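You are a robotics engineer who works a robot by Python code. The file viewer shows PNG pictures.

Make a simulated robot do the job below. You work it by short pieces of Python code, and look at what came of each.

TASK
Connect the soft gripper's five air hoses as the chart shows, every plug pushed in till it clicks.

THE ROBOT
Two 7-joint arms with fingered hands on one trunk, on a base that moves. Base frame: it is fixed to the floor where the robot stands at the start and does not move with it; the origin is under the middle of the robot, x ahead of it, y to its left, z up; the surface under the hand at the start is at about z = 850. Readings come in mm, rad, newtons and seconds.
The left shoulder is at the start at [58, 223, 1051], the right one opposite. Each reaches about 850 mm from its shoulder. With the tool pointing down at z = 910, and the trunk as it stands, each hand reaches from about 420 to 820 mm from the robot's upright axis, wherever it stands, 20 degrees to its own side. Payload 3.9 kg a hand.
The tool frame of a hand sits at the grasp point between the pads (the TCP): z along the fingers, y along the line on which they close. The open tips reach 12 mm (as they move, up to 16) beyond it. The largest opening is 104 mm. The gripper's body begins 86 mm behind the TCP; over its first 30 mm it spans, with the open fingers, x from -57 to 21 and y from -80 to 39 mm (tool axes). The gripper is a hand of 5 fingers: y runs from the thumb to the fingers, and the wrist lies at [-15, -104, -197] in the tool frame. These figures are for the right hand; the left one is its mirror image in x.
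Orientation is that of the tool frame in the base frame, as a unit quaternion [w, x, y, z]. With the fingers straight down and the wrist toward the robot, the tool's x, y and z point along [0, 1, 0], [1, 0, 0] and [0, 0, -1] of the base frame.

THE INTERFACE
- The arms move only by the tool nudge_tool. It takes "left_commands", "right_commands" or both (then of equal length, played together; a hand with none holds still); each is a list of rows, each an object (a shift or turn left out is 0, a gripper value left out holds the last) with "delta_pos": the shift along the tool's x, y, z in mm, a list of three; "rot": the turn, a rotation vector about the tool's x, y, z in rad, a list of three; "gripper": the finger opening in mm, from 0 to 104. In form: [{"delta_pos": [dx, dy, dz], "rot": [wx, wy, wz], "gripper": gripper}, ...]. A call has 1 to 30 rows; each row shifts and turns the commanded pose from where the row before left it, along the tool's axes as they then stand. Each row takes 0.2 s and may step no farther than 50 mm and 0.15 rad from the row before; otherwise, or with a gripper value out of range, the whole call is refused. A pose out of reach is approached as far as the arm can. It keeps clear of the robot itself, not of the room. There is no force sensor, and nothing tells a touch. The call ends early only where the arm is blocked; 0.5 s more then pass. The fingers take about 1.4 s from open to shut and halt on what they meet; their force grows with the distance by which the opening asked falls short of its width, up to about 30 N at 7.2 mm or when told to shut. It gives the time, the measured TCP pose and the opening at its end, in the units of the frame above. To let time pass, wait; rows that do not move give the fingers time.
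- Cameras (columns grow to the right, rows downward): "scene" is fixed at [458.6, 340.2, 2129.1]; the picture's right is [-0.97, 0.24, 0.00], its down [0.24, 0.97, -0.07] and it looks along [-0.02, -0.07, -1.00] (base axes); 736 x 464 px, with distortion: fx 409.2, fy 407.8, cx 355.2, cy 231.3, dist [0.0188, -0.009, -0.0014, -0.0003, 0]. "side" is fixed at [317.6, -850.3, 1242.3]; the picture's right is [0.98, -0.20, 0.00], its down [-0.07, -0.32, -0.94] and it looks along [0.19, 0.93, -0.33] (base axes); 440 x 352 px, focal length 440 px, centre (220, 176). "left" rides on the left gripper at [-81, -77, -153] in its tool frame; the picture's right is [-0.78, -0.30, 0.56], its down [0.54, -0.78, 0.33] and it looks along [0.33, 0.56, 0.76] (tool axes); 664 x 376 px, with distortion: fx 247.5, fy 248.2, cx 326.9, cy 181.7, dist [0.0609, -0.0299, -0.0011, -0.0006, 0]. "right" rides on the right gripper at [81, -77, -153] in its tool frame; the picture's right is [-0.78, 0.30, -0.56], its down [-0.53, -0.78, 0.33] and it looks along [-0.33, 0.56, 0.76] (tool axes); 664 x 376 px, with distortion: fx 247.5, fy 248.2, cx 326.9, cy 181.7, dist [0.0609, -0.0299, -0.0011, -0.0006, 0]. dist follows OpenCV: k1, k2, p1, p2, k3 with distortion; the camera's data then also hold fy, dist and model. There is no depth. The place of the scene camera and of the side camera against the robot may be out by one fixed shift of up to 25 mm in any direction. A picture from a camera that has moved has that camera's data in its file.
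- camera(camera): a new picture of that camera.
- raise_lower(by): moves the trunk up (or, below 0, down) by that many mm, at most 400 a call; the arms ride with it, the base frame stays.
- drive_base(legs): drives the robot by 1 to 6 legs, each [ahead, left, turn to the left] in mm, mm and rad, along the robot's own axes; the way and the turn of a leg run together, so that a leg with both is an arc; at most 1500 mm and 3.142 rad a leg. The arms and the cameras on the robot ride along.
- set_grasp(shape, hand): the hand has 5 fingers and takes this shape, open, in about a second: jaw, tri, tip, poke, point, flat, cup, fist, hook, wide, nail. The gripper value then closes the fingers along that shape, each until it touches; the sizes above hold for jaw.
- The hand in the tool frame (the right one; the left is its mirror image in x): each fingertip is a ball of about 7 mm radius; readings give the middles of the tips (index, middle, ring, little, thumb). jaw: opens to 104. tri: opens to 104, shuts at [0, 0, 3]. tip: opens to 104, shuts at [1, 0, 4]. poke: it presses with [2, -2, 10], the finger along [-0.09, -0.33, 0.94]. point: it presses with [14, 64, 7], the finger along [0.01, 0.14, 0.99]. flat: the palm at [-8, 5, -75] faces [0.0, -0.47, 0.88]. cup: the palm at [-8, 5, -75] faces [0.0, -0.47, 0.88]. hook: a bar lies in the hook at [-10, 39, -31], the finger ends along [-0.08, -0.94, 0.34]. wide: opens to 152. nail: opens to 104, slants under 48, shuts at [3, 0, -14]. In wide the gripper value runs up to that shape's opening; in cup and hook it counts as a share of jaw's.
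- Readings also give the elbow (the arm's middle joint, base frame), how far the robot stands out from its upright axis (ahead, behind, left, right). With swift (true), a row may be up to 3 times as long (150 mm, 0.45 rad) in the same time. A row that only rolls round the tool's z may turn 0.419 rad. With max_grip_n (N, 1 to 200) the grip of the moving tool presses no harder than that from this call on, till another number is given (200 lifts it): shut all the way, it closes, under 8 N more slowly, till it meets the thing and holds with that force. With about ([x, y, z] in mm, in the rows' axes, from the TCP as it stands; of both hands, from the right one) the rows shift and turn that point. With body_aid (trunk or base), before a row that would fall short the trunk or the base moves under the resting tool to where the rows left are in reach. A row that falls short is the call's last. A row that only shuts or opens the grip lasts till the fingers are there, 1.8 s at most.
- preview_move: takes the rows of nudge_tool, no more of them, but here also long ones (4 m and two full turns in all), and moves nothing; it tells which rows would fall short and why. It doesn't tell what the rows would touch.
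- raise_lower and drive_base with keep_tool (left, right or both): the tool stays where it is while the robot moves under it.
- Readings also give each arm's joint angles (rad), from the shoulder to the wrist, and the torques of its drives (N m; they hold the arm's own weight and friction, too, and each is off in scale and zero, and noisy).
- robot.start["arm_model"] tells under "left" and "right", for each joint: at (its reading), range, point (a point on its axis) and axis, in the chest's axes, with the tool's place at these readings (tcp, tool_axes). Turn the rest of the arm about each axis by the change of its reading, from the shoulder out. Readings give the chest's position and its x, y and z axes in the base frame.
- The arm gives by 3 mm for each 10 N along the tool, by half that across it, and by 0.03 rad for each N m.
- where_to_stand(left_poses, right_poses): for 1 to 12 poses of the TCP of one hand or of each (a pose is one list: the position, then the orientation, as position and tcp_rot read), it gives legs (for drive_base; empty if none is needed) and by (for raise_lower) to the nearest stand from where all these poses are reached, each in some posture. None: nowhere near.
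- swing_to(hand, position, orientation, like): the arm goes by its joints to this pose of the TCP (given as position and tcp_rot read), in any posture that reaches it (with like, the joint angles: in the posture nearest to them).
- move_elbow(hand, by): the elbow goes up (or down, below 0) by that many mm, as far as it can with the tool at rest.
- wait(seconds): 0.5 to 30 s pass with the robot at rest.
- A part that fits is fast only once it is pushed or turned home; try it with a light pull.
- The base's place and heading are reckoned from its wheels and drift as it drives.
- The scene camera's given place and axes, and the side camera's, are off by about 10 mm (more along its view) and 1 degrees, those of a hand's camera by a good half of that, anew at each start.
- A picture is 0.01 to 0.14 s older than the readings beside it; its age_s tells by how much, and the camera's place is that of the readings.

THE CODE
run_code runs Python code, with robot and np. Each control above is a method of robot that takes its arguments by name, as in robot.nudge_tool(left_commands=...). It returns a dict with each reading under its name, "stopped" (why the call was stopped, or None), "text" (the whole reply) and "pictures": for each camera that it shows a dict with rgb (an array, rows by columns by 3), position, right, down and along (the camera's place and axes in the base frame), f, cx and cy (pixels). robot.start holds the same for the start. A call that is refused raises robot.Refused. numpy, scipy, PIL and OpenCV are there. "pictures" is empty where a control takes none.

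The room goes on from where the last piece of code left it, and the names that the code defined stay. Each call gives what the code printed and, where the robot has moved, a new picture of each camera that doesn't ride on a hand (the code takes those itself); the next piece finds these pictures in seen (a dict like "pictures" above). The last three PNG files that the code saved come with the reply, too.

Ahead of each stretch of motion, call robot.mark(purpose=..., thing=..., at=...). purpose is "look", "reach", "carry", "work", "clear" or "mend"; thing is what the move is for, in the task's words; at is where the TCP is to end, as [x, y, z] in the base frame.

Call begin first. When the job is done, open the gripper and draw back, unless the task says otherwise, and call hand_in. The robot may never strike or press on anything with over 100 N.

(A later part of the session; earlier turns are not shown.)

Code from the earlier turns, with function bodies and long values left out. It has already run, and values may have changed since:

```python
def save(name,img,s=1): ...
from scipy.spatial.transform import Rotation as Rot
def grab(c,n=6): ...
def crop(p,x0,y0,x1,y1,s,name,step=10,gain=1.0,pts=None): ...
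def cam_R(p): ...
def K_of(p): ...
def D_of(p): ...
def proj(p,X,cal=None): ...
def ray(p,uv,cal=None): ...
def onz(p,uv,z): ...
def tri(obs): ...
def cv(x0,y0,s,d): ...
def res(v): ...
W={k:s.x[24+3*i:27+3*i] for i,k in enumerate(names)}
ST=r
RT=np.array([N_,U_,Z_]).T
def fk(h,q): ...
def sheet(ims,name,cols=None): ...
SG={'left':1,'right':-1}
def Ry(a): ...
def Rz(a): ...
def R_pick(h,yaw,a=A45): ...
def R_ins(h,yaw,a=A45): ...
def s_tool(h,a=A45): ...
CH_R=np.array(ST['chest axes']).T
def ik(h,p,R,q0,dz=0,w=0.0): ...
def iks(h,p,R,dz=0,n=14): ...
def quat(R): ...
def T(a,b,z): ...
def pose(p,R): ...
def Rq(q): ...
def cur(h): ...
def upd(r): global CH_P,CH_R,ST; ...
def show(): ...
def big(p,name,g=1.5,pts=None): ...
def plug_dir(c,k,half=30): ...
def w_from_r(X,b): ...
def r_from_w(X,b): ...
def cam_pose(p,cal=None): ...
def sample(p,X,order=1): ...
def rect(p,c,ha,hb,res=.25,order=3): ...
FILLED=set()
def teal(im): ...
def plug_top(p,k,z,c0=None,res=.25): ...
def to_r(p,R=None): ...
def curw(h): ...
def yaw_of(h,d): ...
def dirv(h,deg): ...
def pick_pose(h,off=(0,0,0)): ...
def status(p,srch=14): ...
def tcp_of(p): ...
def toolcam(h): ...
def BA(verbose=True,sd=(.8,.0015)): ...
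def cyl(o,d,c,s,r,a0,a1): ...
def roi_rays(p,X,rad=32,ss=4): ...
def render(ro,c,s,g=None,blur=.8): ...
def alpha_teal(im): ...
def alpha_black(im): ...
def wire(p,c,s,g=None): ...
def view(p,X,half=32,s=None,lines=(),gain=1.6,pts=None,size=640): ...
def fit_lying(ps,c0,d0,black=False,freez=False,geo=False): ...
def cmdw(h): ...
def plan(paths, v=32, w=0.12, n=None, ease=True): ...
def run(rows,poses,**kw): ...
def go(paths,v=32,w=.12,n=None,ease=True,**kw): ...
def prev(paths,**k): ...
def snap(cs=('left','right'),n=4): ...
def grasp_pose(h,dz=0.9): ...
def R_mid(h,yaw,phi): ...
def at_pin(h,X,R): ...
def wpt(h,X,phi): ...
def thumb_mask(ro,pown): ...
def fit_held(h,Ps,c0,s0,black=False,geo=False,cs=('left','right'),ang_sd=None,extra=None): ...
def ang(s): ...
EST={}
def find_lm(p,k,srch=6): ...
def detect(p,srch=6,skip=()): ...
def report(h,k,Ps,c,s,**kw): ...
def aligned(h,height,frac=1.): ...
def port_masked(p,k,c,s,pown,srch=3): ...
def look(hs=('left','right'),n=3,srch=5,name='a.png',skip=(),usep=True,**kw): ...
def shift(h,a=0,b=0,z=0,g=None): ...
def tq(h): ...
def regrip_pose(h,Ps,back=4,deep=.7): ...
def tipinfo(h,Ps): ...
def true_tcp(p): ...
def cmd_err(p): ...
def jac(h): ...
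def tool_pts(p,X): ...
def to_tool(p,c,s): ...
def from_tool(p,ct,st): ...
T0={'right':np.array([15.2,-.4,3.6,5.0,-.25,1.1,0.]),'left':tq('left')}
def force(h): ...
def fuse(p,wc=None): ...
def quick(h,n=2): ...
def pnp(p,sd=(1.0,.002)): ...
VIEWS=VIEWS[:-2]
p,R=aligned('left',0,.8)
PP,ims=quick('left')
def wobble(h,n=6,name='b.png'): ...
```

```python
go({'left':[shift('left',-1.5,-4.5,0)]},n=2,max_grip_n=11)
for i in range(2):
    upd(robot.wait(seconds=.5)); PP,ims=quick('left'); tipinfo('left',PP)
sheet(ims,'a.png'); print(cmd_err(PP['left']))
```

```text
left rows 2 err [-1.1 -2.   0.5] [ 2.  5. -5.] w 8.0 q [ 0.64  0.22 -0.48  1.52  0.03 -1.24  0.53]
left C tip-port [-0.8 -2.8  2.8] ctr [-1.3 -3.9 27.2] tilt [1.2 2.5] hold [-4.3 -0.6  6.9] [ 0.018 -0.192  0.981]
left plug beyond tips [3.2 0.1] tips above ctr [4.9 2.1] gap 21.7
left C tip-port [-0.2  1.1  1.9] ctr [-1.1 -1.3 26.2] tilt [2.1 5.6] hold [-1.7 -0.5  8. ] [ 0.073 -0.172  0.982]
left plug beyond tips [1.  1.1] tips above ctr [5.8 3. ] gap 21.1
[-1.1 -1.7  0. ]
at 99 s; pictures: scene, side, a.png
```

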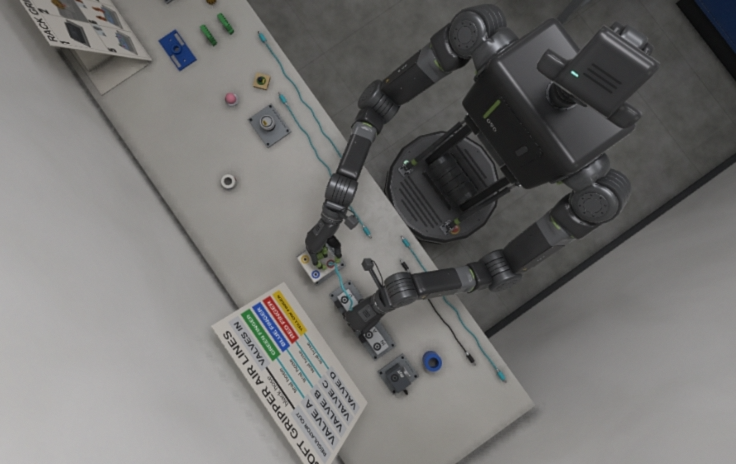

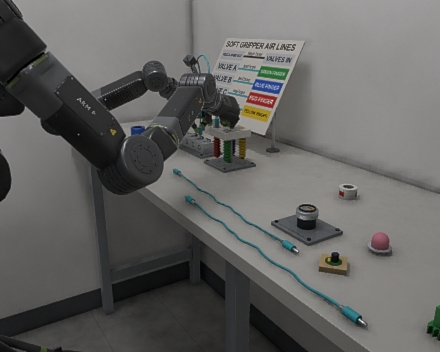

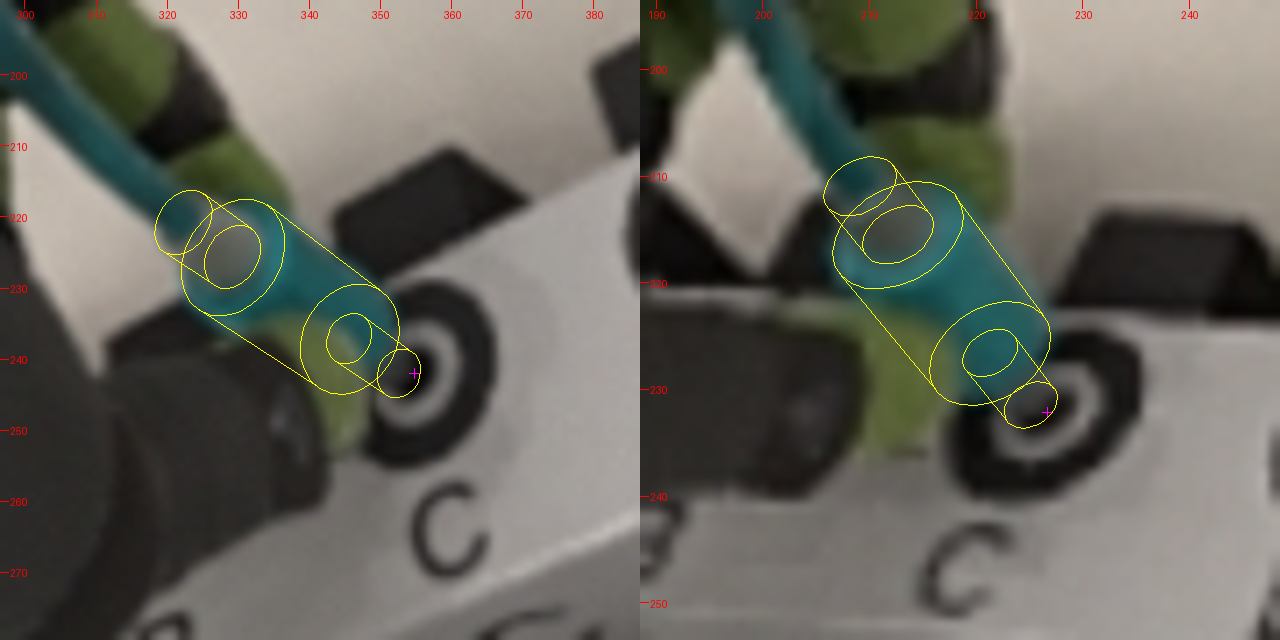

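```python
def cen(h):
    f=robot.camera(camera=h)['pictures'][h]['rgb']; x0=305 if h=='left' else 295
    a=alpha_teal(f[212:250,x0:x0+60]); a=np.where(a>.5,a,0); yy,xx=np.mgrid[:a.shape[0],:a.shape[1]]; return np.array([(a*xx).sum(),(a*yy).sum()])/max(a.sum(),1e-6)
def log(h,n=8):
    for i in range(n):
        upd(robot.wait(seconds=.5)); print(ST['t'],ST[h+'_fingertips'][0],ST[h+'_fingertips'][4],ST[h+'_gripper_width'],cen(h).round(1))
log('left')
```

```text
103.7 [-1.1, 9.5, 3.8] [0.3, -12.1, 3.6] 7.9 [28.9 16. ]
104.5 [-1.1, 9.5, 3.8] [0.3, -12.1, 3.6] 7.5 [29.2 15.3]
105.2 [-1.1, 9.5, 3.8] [0.3, -12.1, 3.6] 7.0 [29.3 15.1]
106.0 [-1.1, 9.5, 3.8] [0.3, -12.1, 3.6] 7.0 [29.4 15.1]
106.8 [-1.1, 9.5, 3.8] [0.3, -12.1, 3.6] 7.0 [29.6 15.4]
107.5 [-1.1, 9.5, 3.8] [0.3, -12.1, 3.6] 7.0 [29.5 15.2]
108.4 [-1.1, 9.5, 3.8] [0.3, -12.1, 3.6] 7.0 [29.4 15.2]
109.2 [-1.0, 10.5, 3.5] [-1.4, -12.3, 2.9] 7.0 [29.4 15.2]
at 109 s; pictures: scene, side
```

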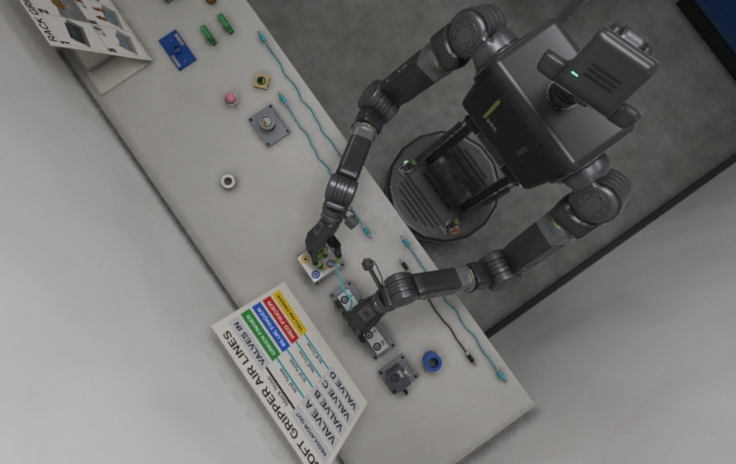

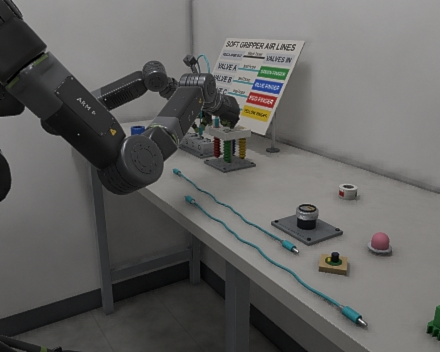

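```python
PP,ims=quick('left',3); tipinfo('left',PP); sheet(ims,'a.png'); print(cmd_err(PP['left'])); T0['left']=tq('left')
```

```text
left C tip-port [0.3 1.8 2.1] ctr [-0.6 -1.1 26.3] tilt [2.3 6.8] hold [-1.6  0.   8. ] [ 0.093 -0.167  0.982]
left plug beyond tips [1.  0.7] tips above ctr [6.1 2.9] gap 22.8
[-1.1 -1.7  0. ]
at 114 s; pictures: a.png
```

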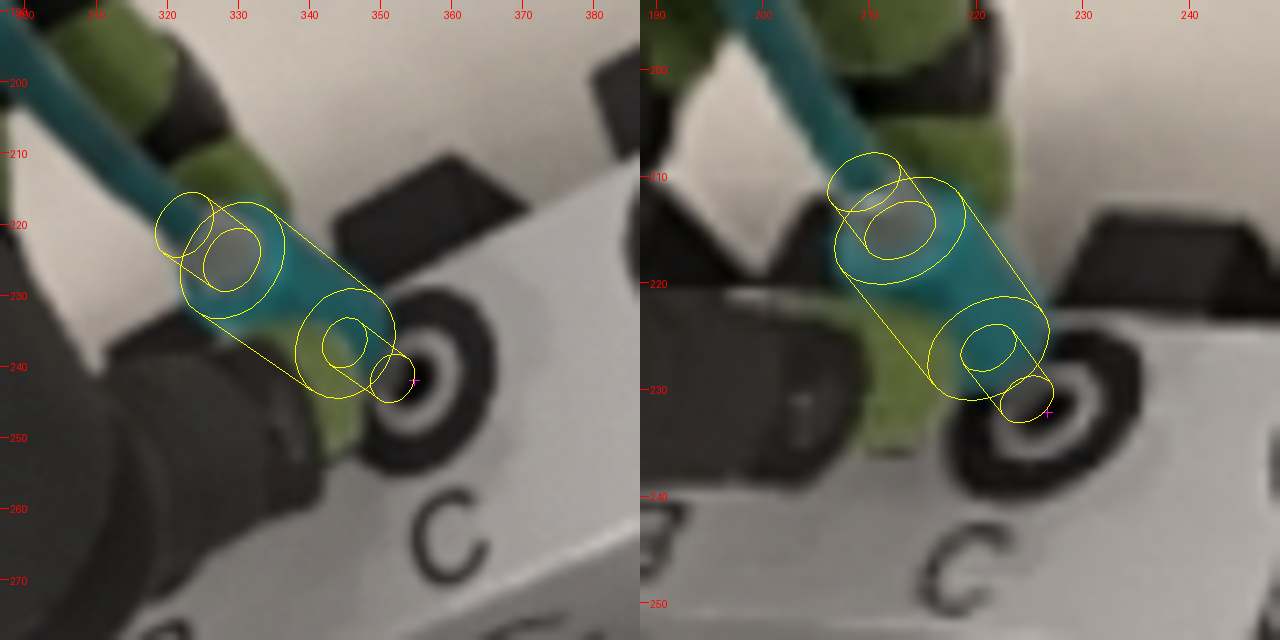

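```python
go({'left':[aligned('left',1.0,.75)]},n=3)
PP,ims=quick('left',3); tipinfo('left',PP); sheet(ims,'a.png'); print(cmd_err(PP['left']),force('left'))
sheet([view(PP[g],W['C']+[0,0,12],22,gain=2.6) for g in SG],'b.png')
```

```text
left rows 3 err [-0.7 -0.5  1.1] [ 2.  0. -6.] w 6.9 q [ 0.64  0.23 -0.44  1.5   0.12 -1.23  0.52]
left C tip-port [0.5 0.5 2. ] ctr [-0.2 -0.2 26.4] tilt [1.7 1.8] hold [-2.1 -0.1  7.2] [ 0.091 -0.149  0.985]
left plug beyond tips [1.4 1. ] tips above ctr [5.1 2.3] gap 22.8
[-0.8 -0.8  0.4] [0.2 0.2 1.5]
at 119 s; pictures: scene, side, a.png, b.png
```

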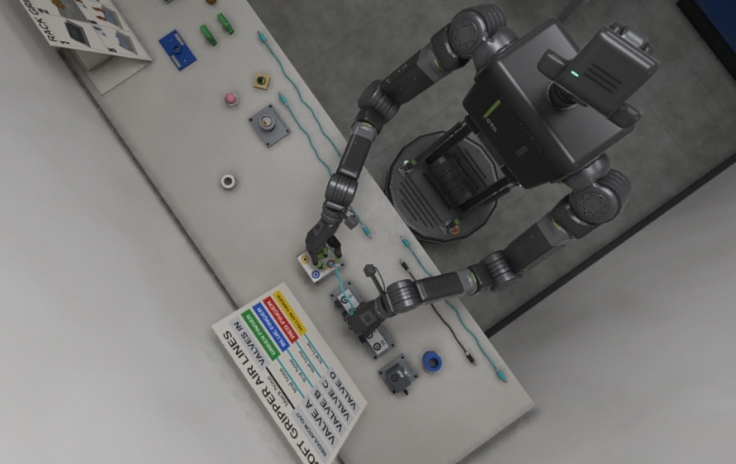

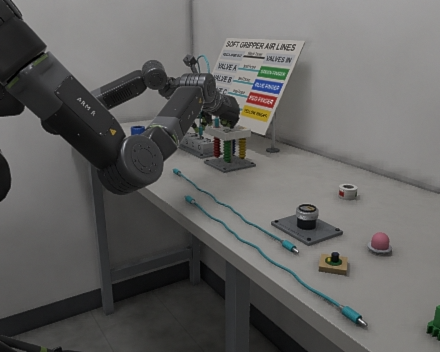

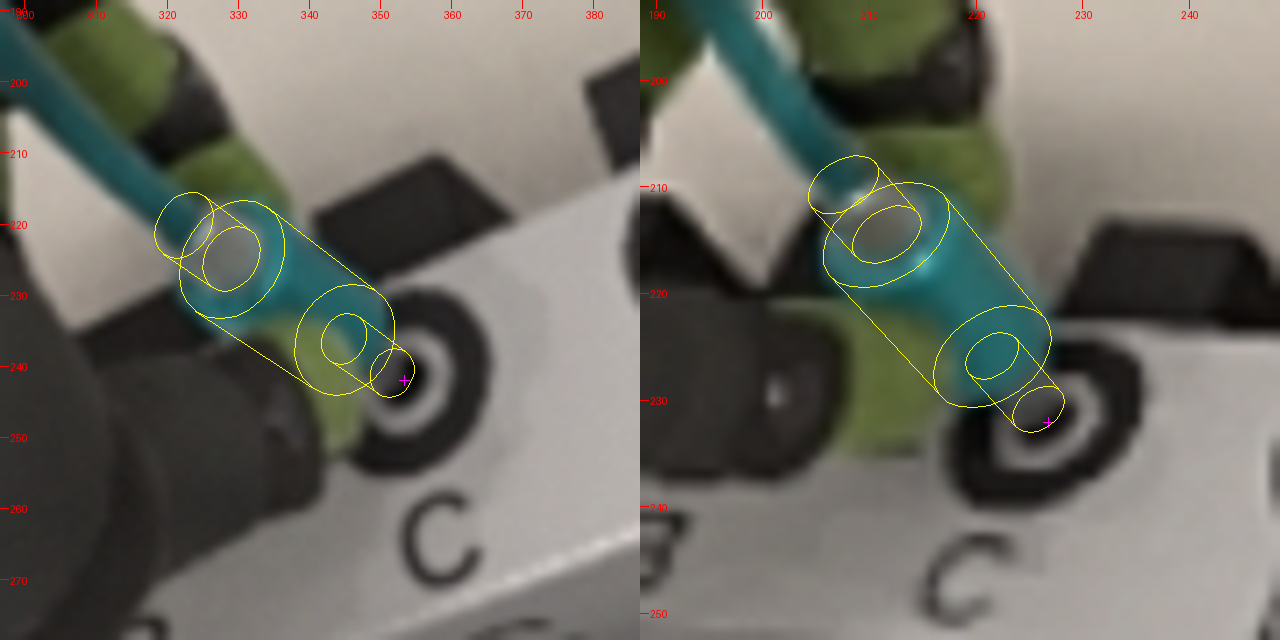

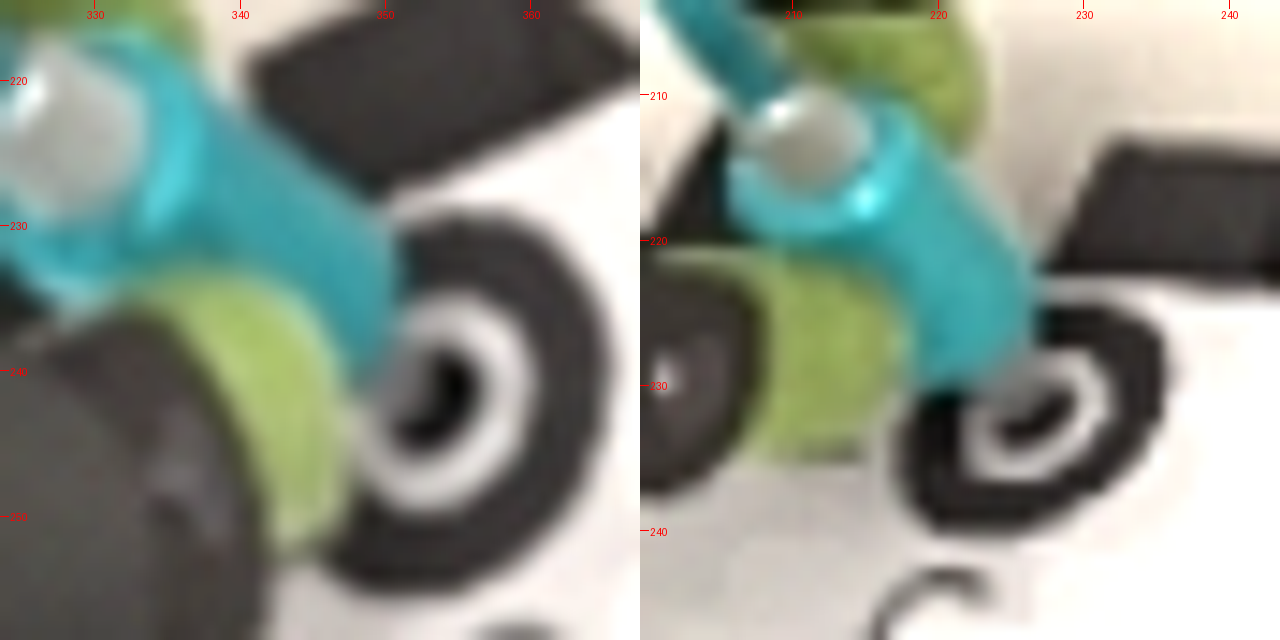

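```python
go({'left':[shift('left',-.2,-.1,-7.5)]},n=3); print('F',force('left'))
PP,ims=quick('left'); tipinfo('left',PP); sheet(ims,'a.png')
```

```text
left rows 3 err [-0.5 -0.2  6.4] [ 1. -8. -6.] w 7.1 q [ 0.64  0.23 -0.44  1.5   0.12 -1.22  0.52]
F [-3.2  1.3 12. ]
left C tip-port [1.1 0.9 1.2] ctr [ 0.3 -0.1 25.6] tilt [1.8 2.3] hold [-1.5  0.7  7. ] [ 0.101 -0.156  0.983]
left plug beyond tips [0.9 1.2] tips above ctr [5.  1.7] gap 21.8
at 120 s; pictures: scene, side, a.png
```

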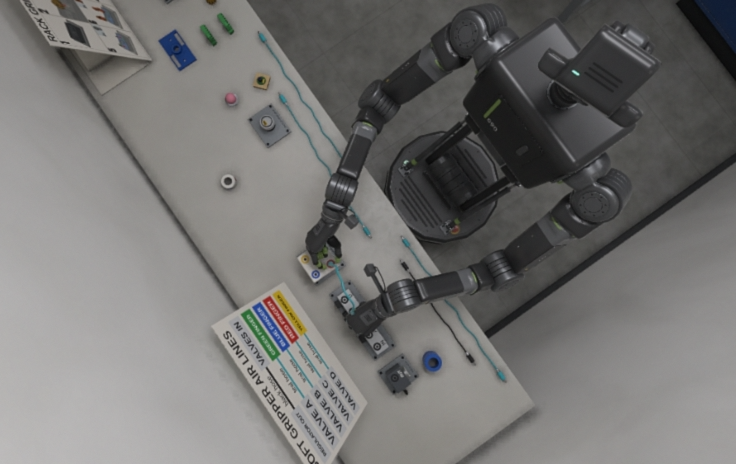

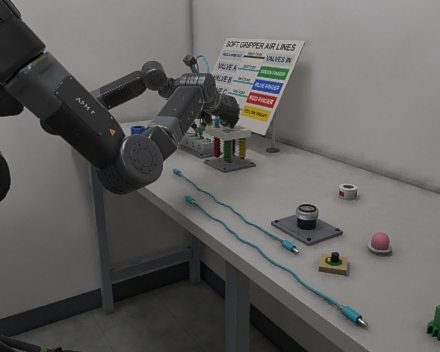

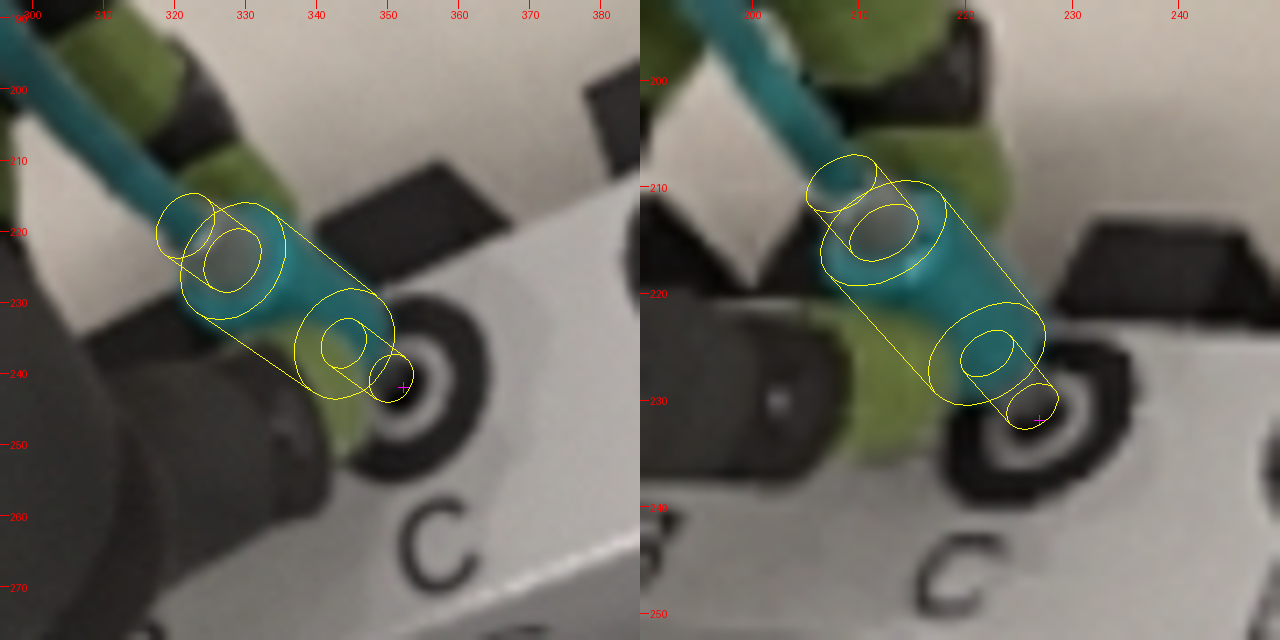

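```python
upd(robot.wait(seconds=.5))
def wrench(h):
    q=np.array(ST[h+'_joint angles']); p0,R0,_=fk(h,q); J=[]
    for e in np.eye(7):
        p,R,_=fk(h,q+1e-4*e); J.append(np.r_[(CH_R@(p-p0))@RT/1e-1,(CH_R@Rot.from_matrix(R@R0.T).as_rotvec())@RT/1e-4])
    J=np.array(J); w=np.array([1/.8,1/.8,1/.5,1/.4,1/.15,1/.15,1/.05]); dt=-(tq(h)-T0[h])
    return dt,J,np.linalg.lstsq(J*w[:,None],dt*w,rcond=None)[0]
dt,J,wr=wrench('left'); print(dt,'\n',J.T,'\n',wr)
big(PP['left'],'l.png',g=2); big(PP['right'],'r.png',g=2); crop(grab('side',4),90,40,250,170,8,'b.png',gain=1.7)
```

```text
[ 7.85 -0.78  2.57  3.84 -0.48  0.86  0.14] 
 [[ 0.317  0.036  0.121  0.007 -0.074  0.152  0.012]
 [-0.     0.614  0.295 -0.182 -0.2   -0.092 -0.034]
 [ 0.606 -0.05   0.175  0.384 -0.041  0.133  0.013]
 [ 0.003  0.807 -0.574 -0.214 -0.831 -0.274 -0.743]
 [-1.     0.001 -0.231 -0.884  0.389 -0.909 -0.008]
 [-0.002  0.59   0.786 -0.416 -0.398 -0.315  0.669]] 
 [ 3.887 -0.385 13.827  0.291  1.608  0.188]
at 120 s; pictures: scene, side, l.png, r.png, b.png
```

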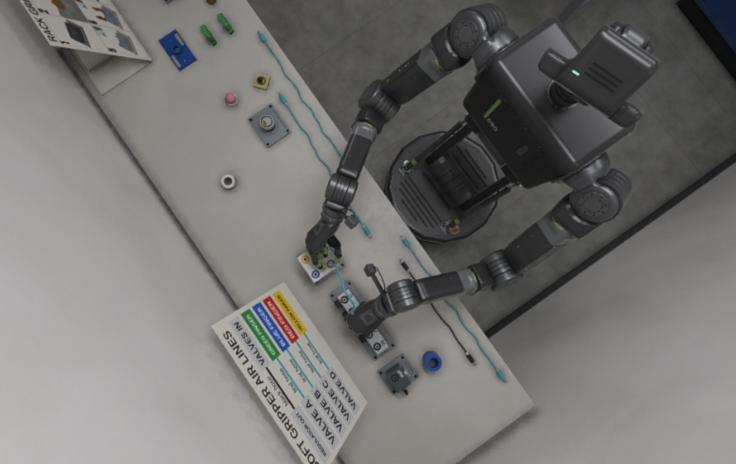

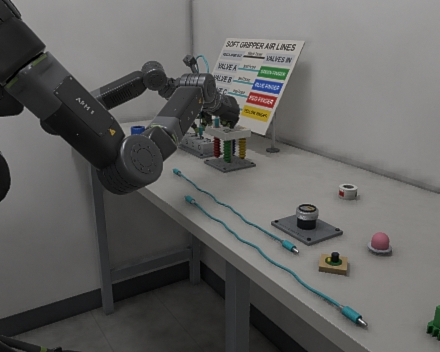

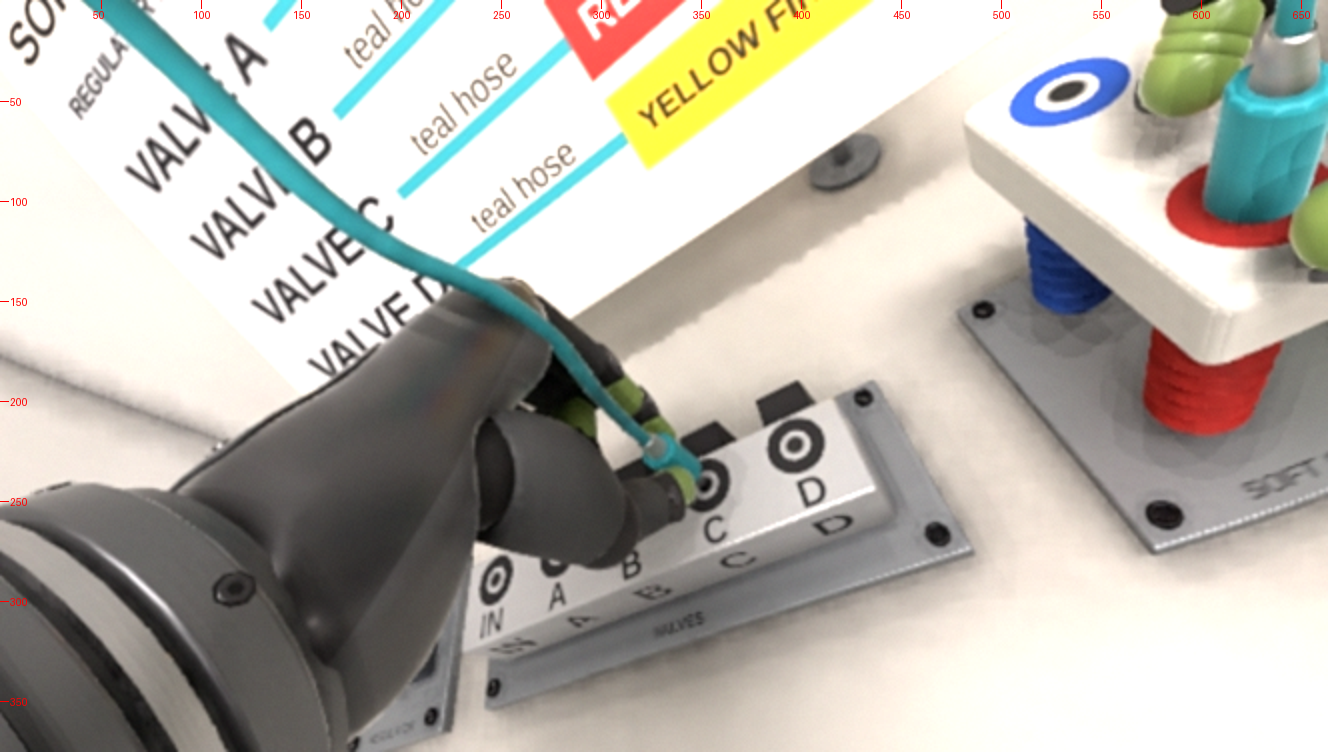

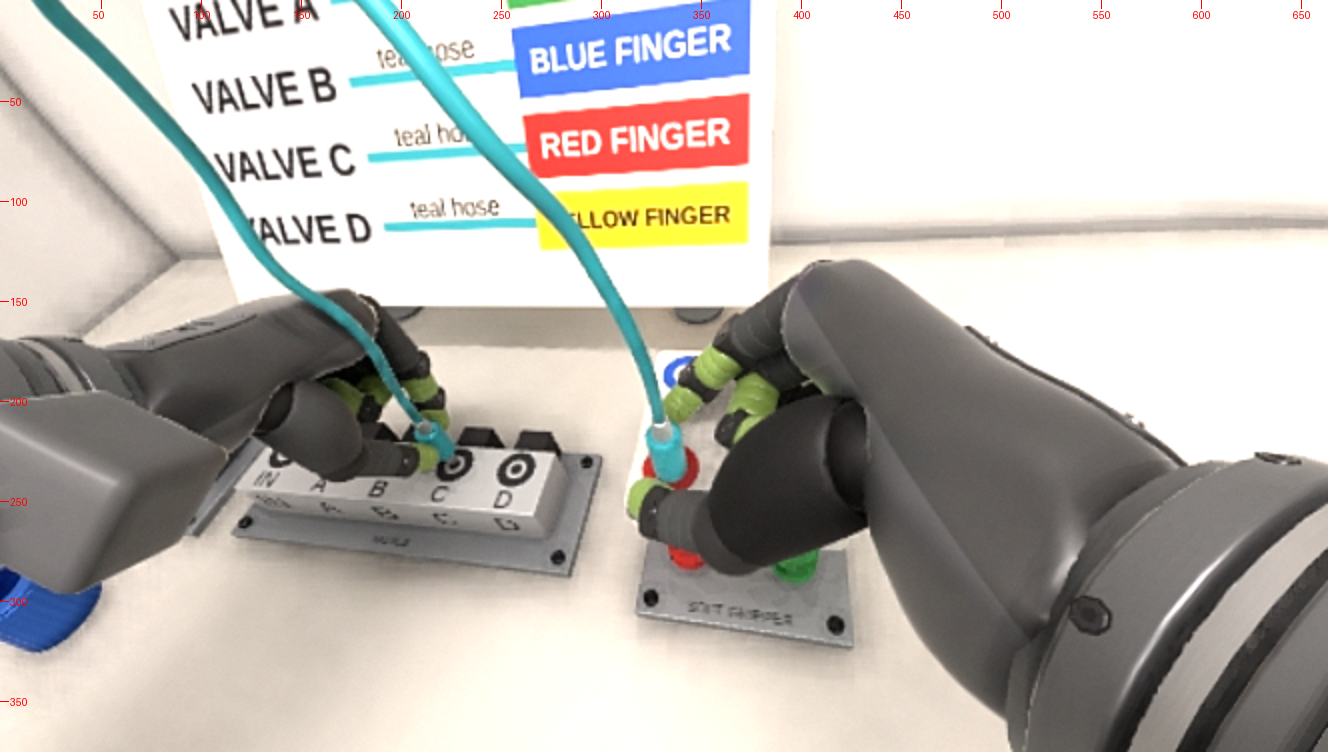

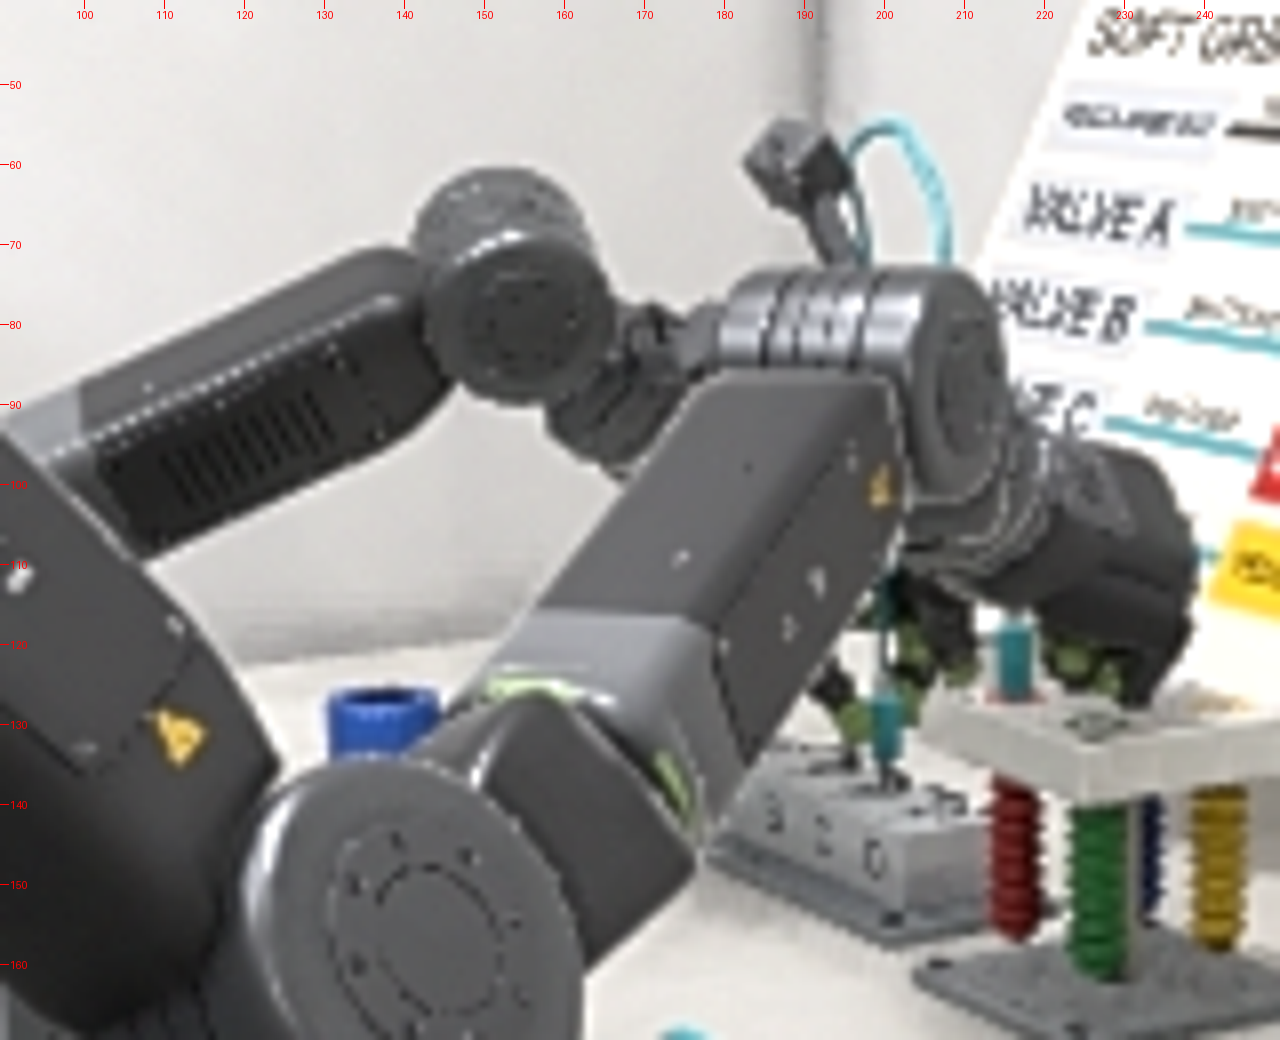

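```python
go({'left':[shift('left',0,0,8),shift('left',-1.6,-1.9,7.6)]},n=3); print('F',force('left'))
PP,ims=quick('left',3); tipinfo('left',PP); sheet(ims,'a.png'); print(cmd_err(PP['left']))
sheet([view(PP[g],W['C']+[0,0,12],22,gain=2.6,pts=proj(PP[g],[W['C'],W['C']+[0,0,2],W['C']+[0,0,14]])) for g in SG],'b.png')
```

```text
left rows 3 err [-2.2  0.1  0.9] [ 4.  4. -3.] w 7.2 q [ 0.64  0.23 -0.43  1.52  0.12 -1.24  0.52]
F [ 1.   0.  -0.6]
left C tip-port [-1.8 -0.4  1.7] ctr [-2.5 -1.1 26.1] tilt [1.7 1.8] hold [-1.6  0.6  8. ] [ 0.09  -0.148  0.985]
left plug beyond tips [1.1 1.4] tips above ctr [5.9 3.2] gap 22.7
[-2.1 -0.1  0.7]
at 121 s; pictures: scene, side, a.png, b.png
```

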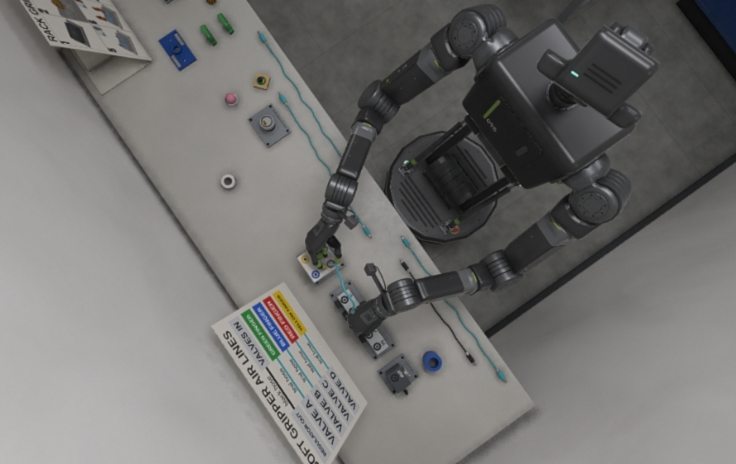

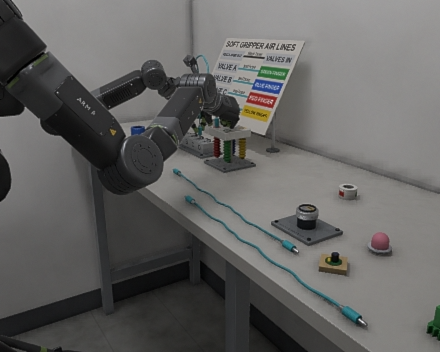

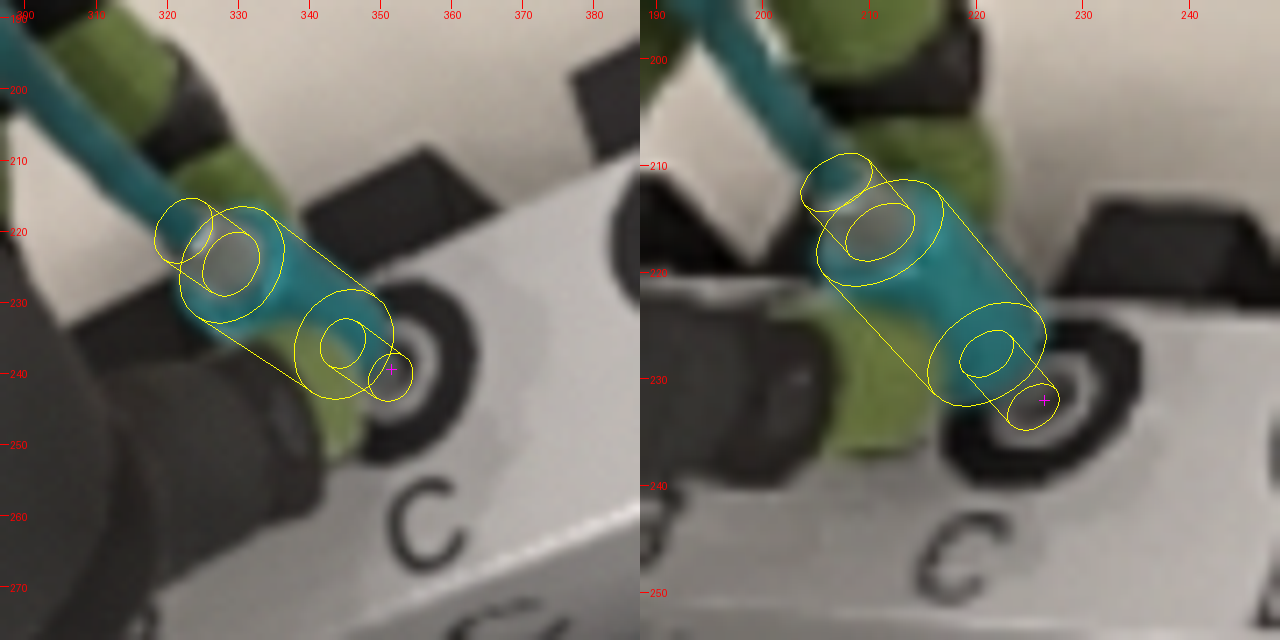

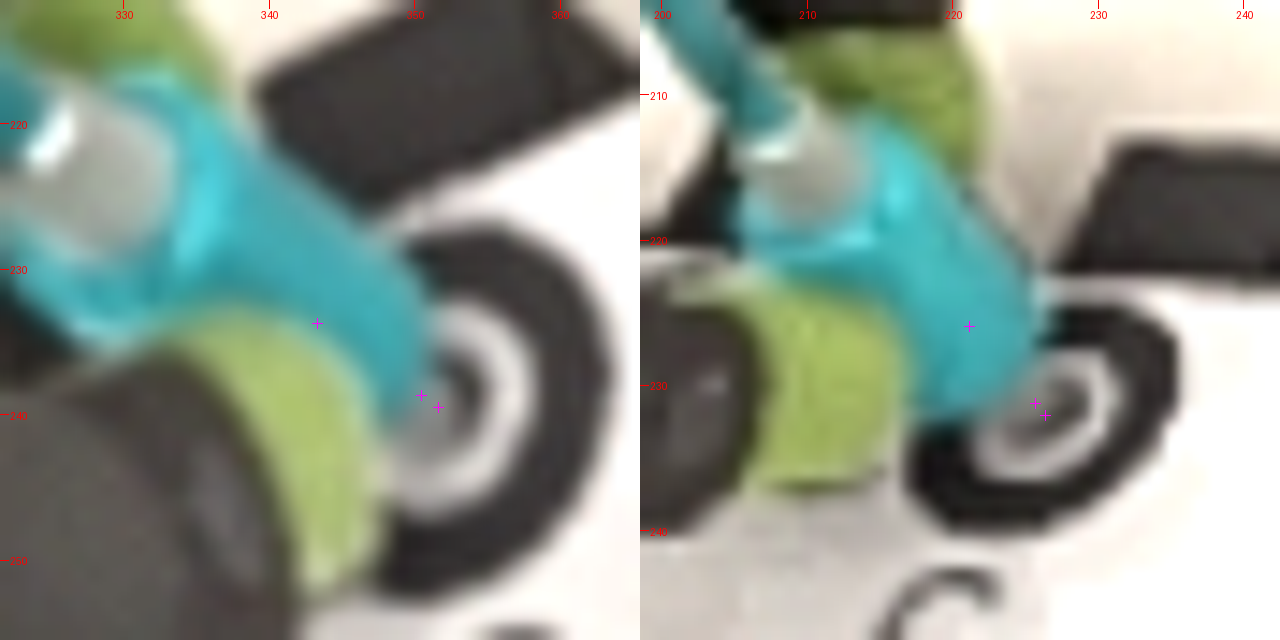

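```python
go({'left':[shift('left',0,-.3,-6)]},n=3); print('F',force('left'))
PP,ims=quick('left'); tipinfo('left',PP); sheet(ims,'a.png'); print(cmd_err(PP['left']))
```

```text
left rows 3 err [-0.8 -1.2  1.8] [ 2. -2. -6.] w 7.2 q [ 0.63  0.23 -0.44  1.5   0.12 -1.22  0.52]
F [-1.7  0.4  4.9]
left C tip-port [-0.3 -1.  -2.5] ctr [-1.6 -1.2 21.9] tilt [3.  0.6] hold [-1.7  1.   7.5] [ 0.069 -0.131  0.989]
left plug beyond tips [1.  1.3] tips above ctr [5.2 2.9] gap 22.7
[-1.5  0.1  2. ]
at 122 s; pictures: scene, side, a.png
```

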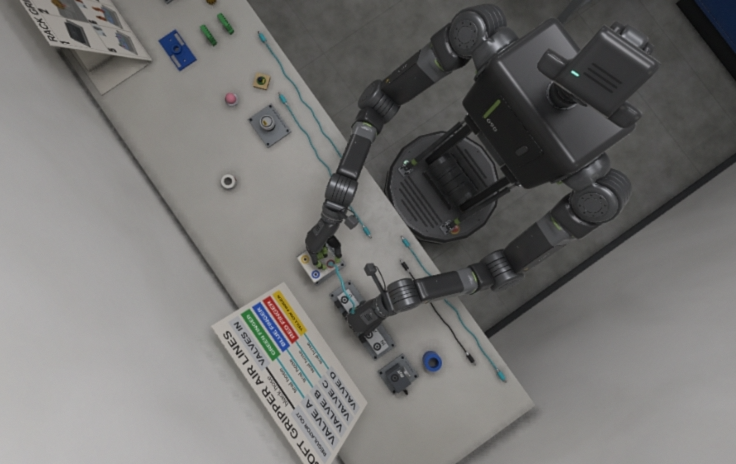

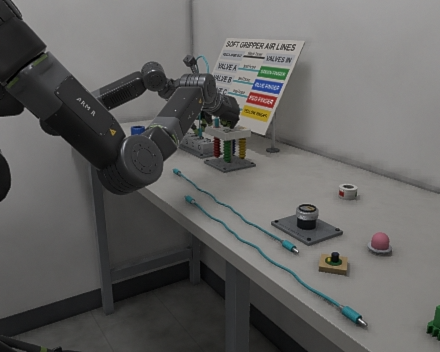

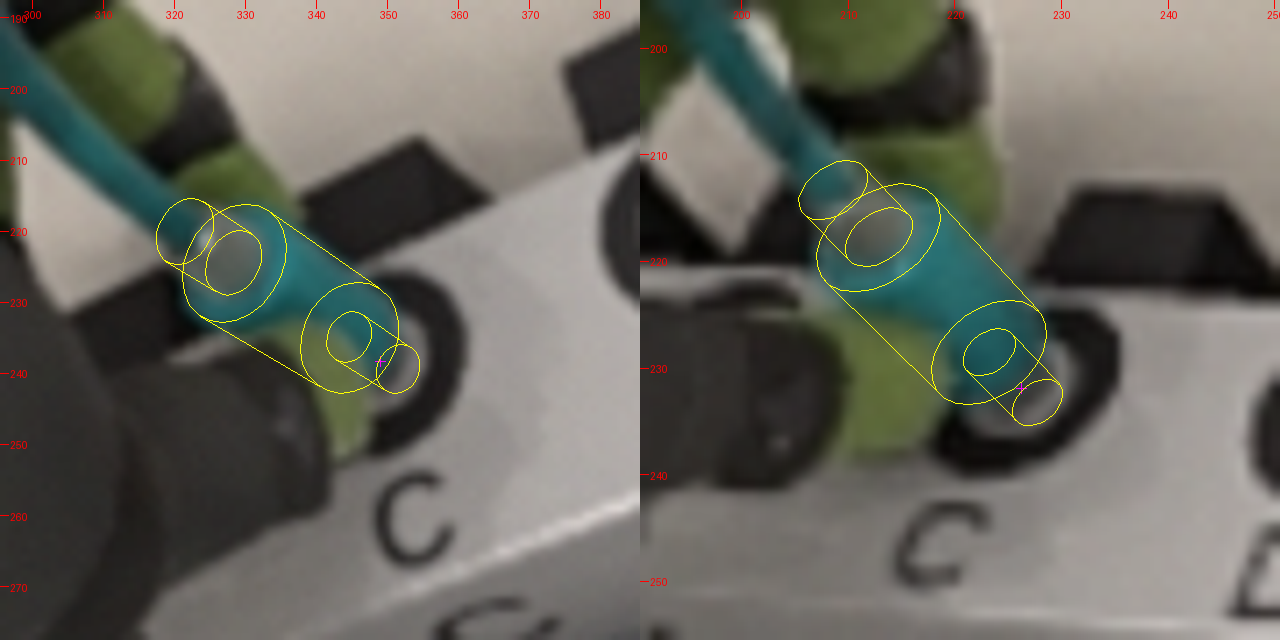

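```python
go({'left':[shift('left',.6,0,-13)]},n=5,max_grip_n=20); print('F',force('left'))
PP,ims=quick('left'); tipinfo('left',PP); sheet(ims,'a.png'); print(cmd_err(PP['left']))
```

```text
left rows 5 err [-0.3 -0.4  5.5] [ 3. -4. -6.] w 6.7 q [ 0.62  0.22 -0.44  1.48  0.11 -1.19  0.52]
F [-3.2  1.8 10.6]
left C tip-port [ -0.9  -1.6 -11.7] ctr [ 0.3 -1.2 12.7] tilt [-2.8 -0.9] hold [-2.1  1.7  7.2] [ 0.05  -0.235  0.971]
left plug beyond tips [0.6 0.5] tips above ctr [4.7 2.2] gap 21.5
[-0.8  0.4  5.2]
at 124 s; pictures: scene, side, a.png
```

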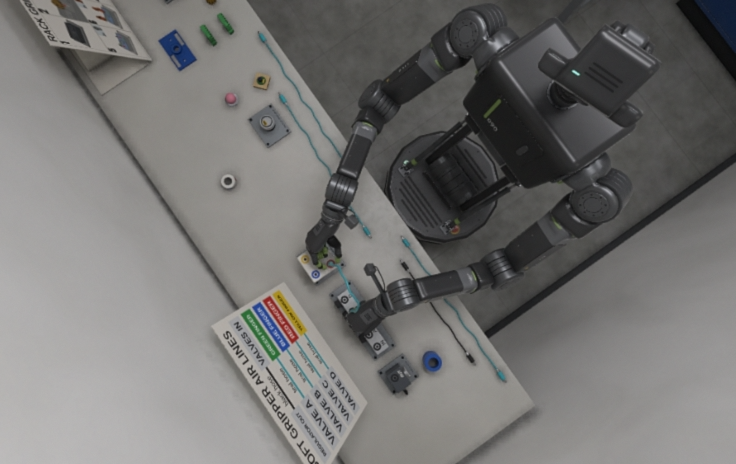

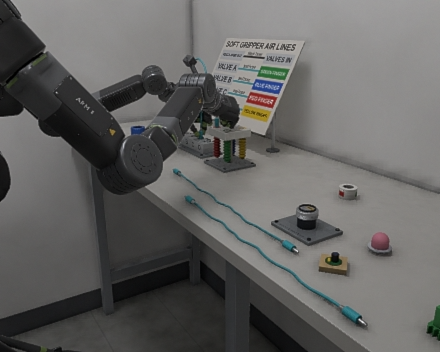

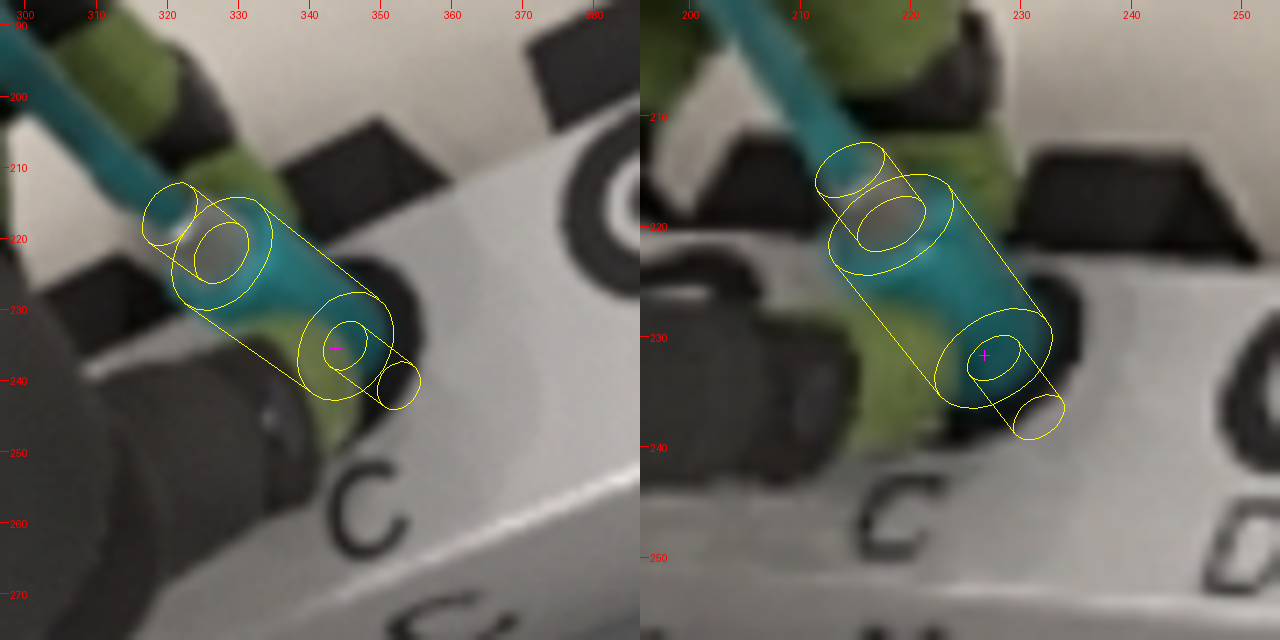

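```python
robot.mark(purpose='work',thing='light pull on the plug in valve C',at=list(W['C']+[0,0,20]))
go({'left':[shift('left',0,0,9)]},n=3); print('F',force('left'))
PP,ims=quick('left')
if (EST['left'][0]-W['C'])[2]<14.3:
    FILLED.add('C')
    robot.mark(purpose='clear',thing='plug in valve C',at=list(W['C']+[0,0,20]))
    go({'left':[shift('left',0,0,0,28)]},n=1)
    PP,ims=quick('left')
sheet(ims,'a.png')
```

```text
left rows 3 err [-1.9  0.3 -3. ] [ 2.  3. -3.] w 6.1 q [ 0.62  0.22 -0.44  1.48  0.11 -1.21  0.52]
F [ 1.7  1.7 -2.3]
left C tip-port [ -1.1  -1.7 -11.3] ctr [-0.2 -1.5 13.2] tilt [-2.  -0.6] hold [-2.2  1.3  7.7] [ 0.053 -0.213  0.976]
left rows 1 err [-1.5 -1.6 -0.7] [ 2.  3. -5.] w 30.3 q [ 0.62  0.22 -0.44  1.49  0.11 -1.21  0.52]
left C tip-port [ -2.3  -1.9 -10.7] ctr [-1.1 -1.8 13.7] tilt [-2.9 -0.2] hold [-1.   0.3  8.2] [ 0.062 -0.229  0.971]
at 126 s; pictures: scene, side, a.png
```

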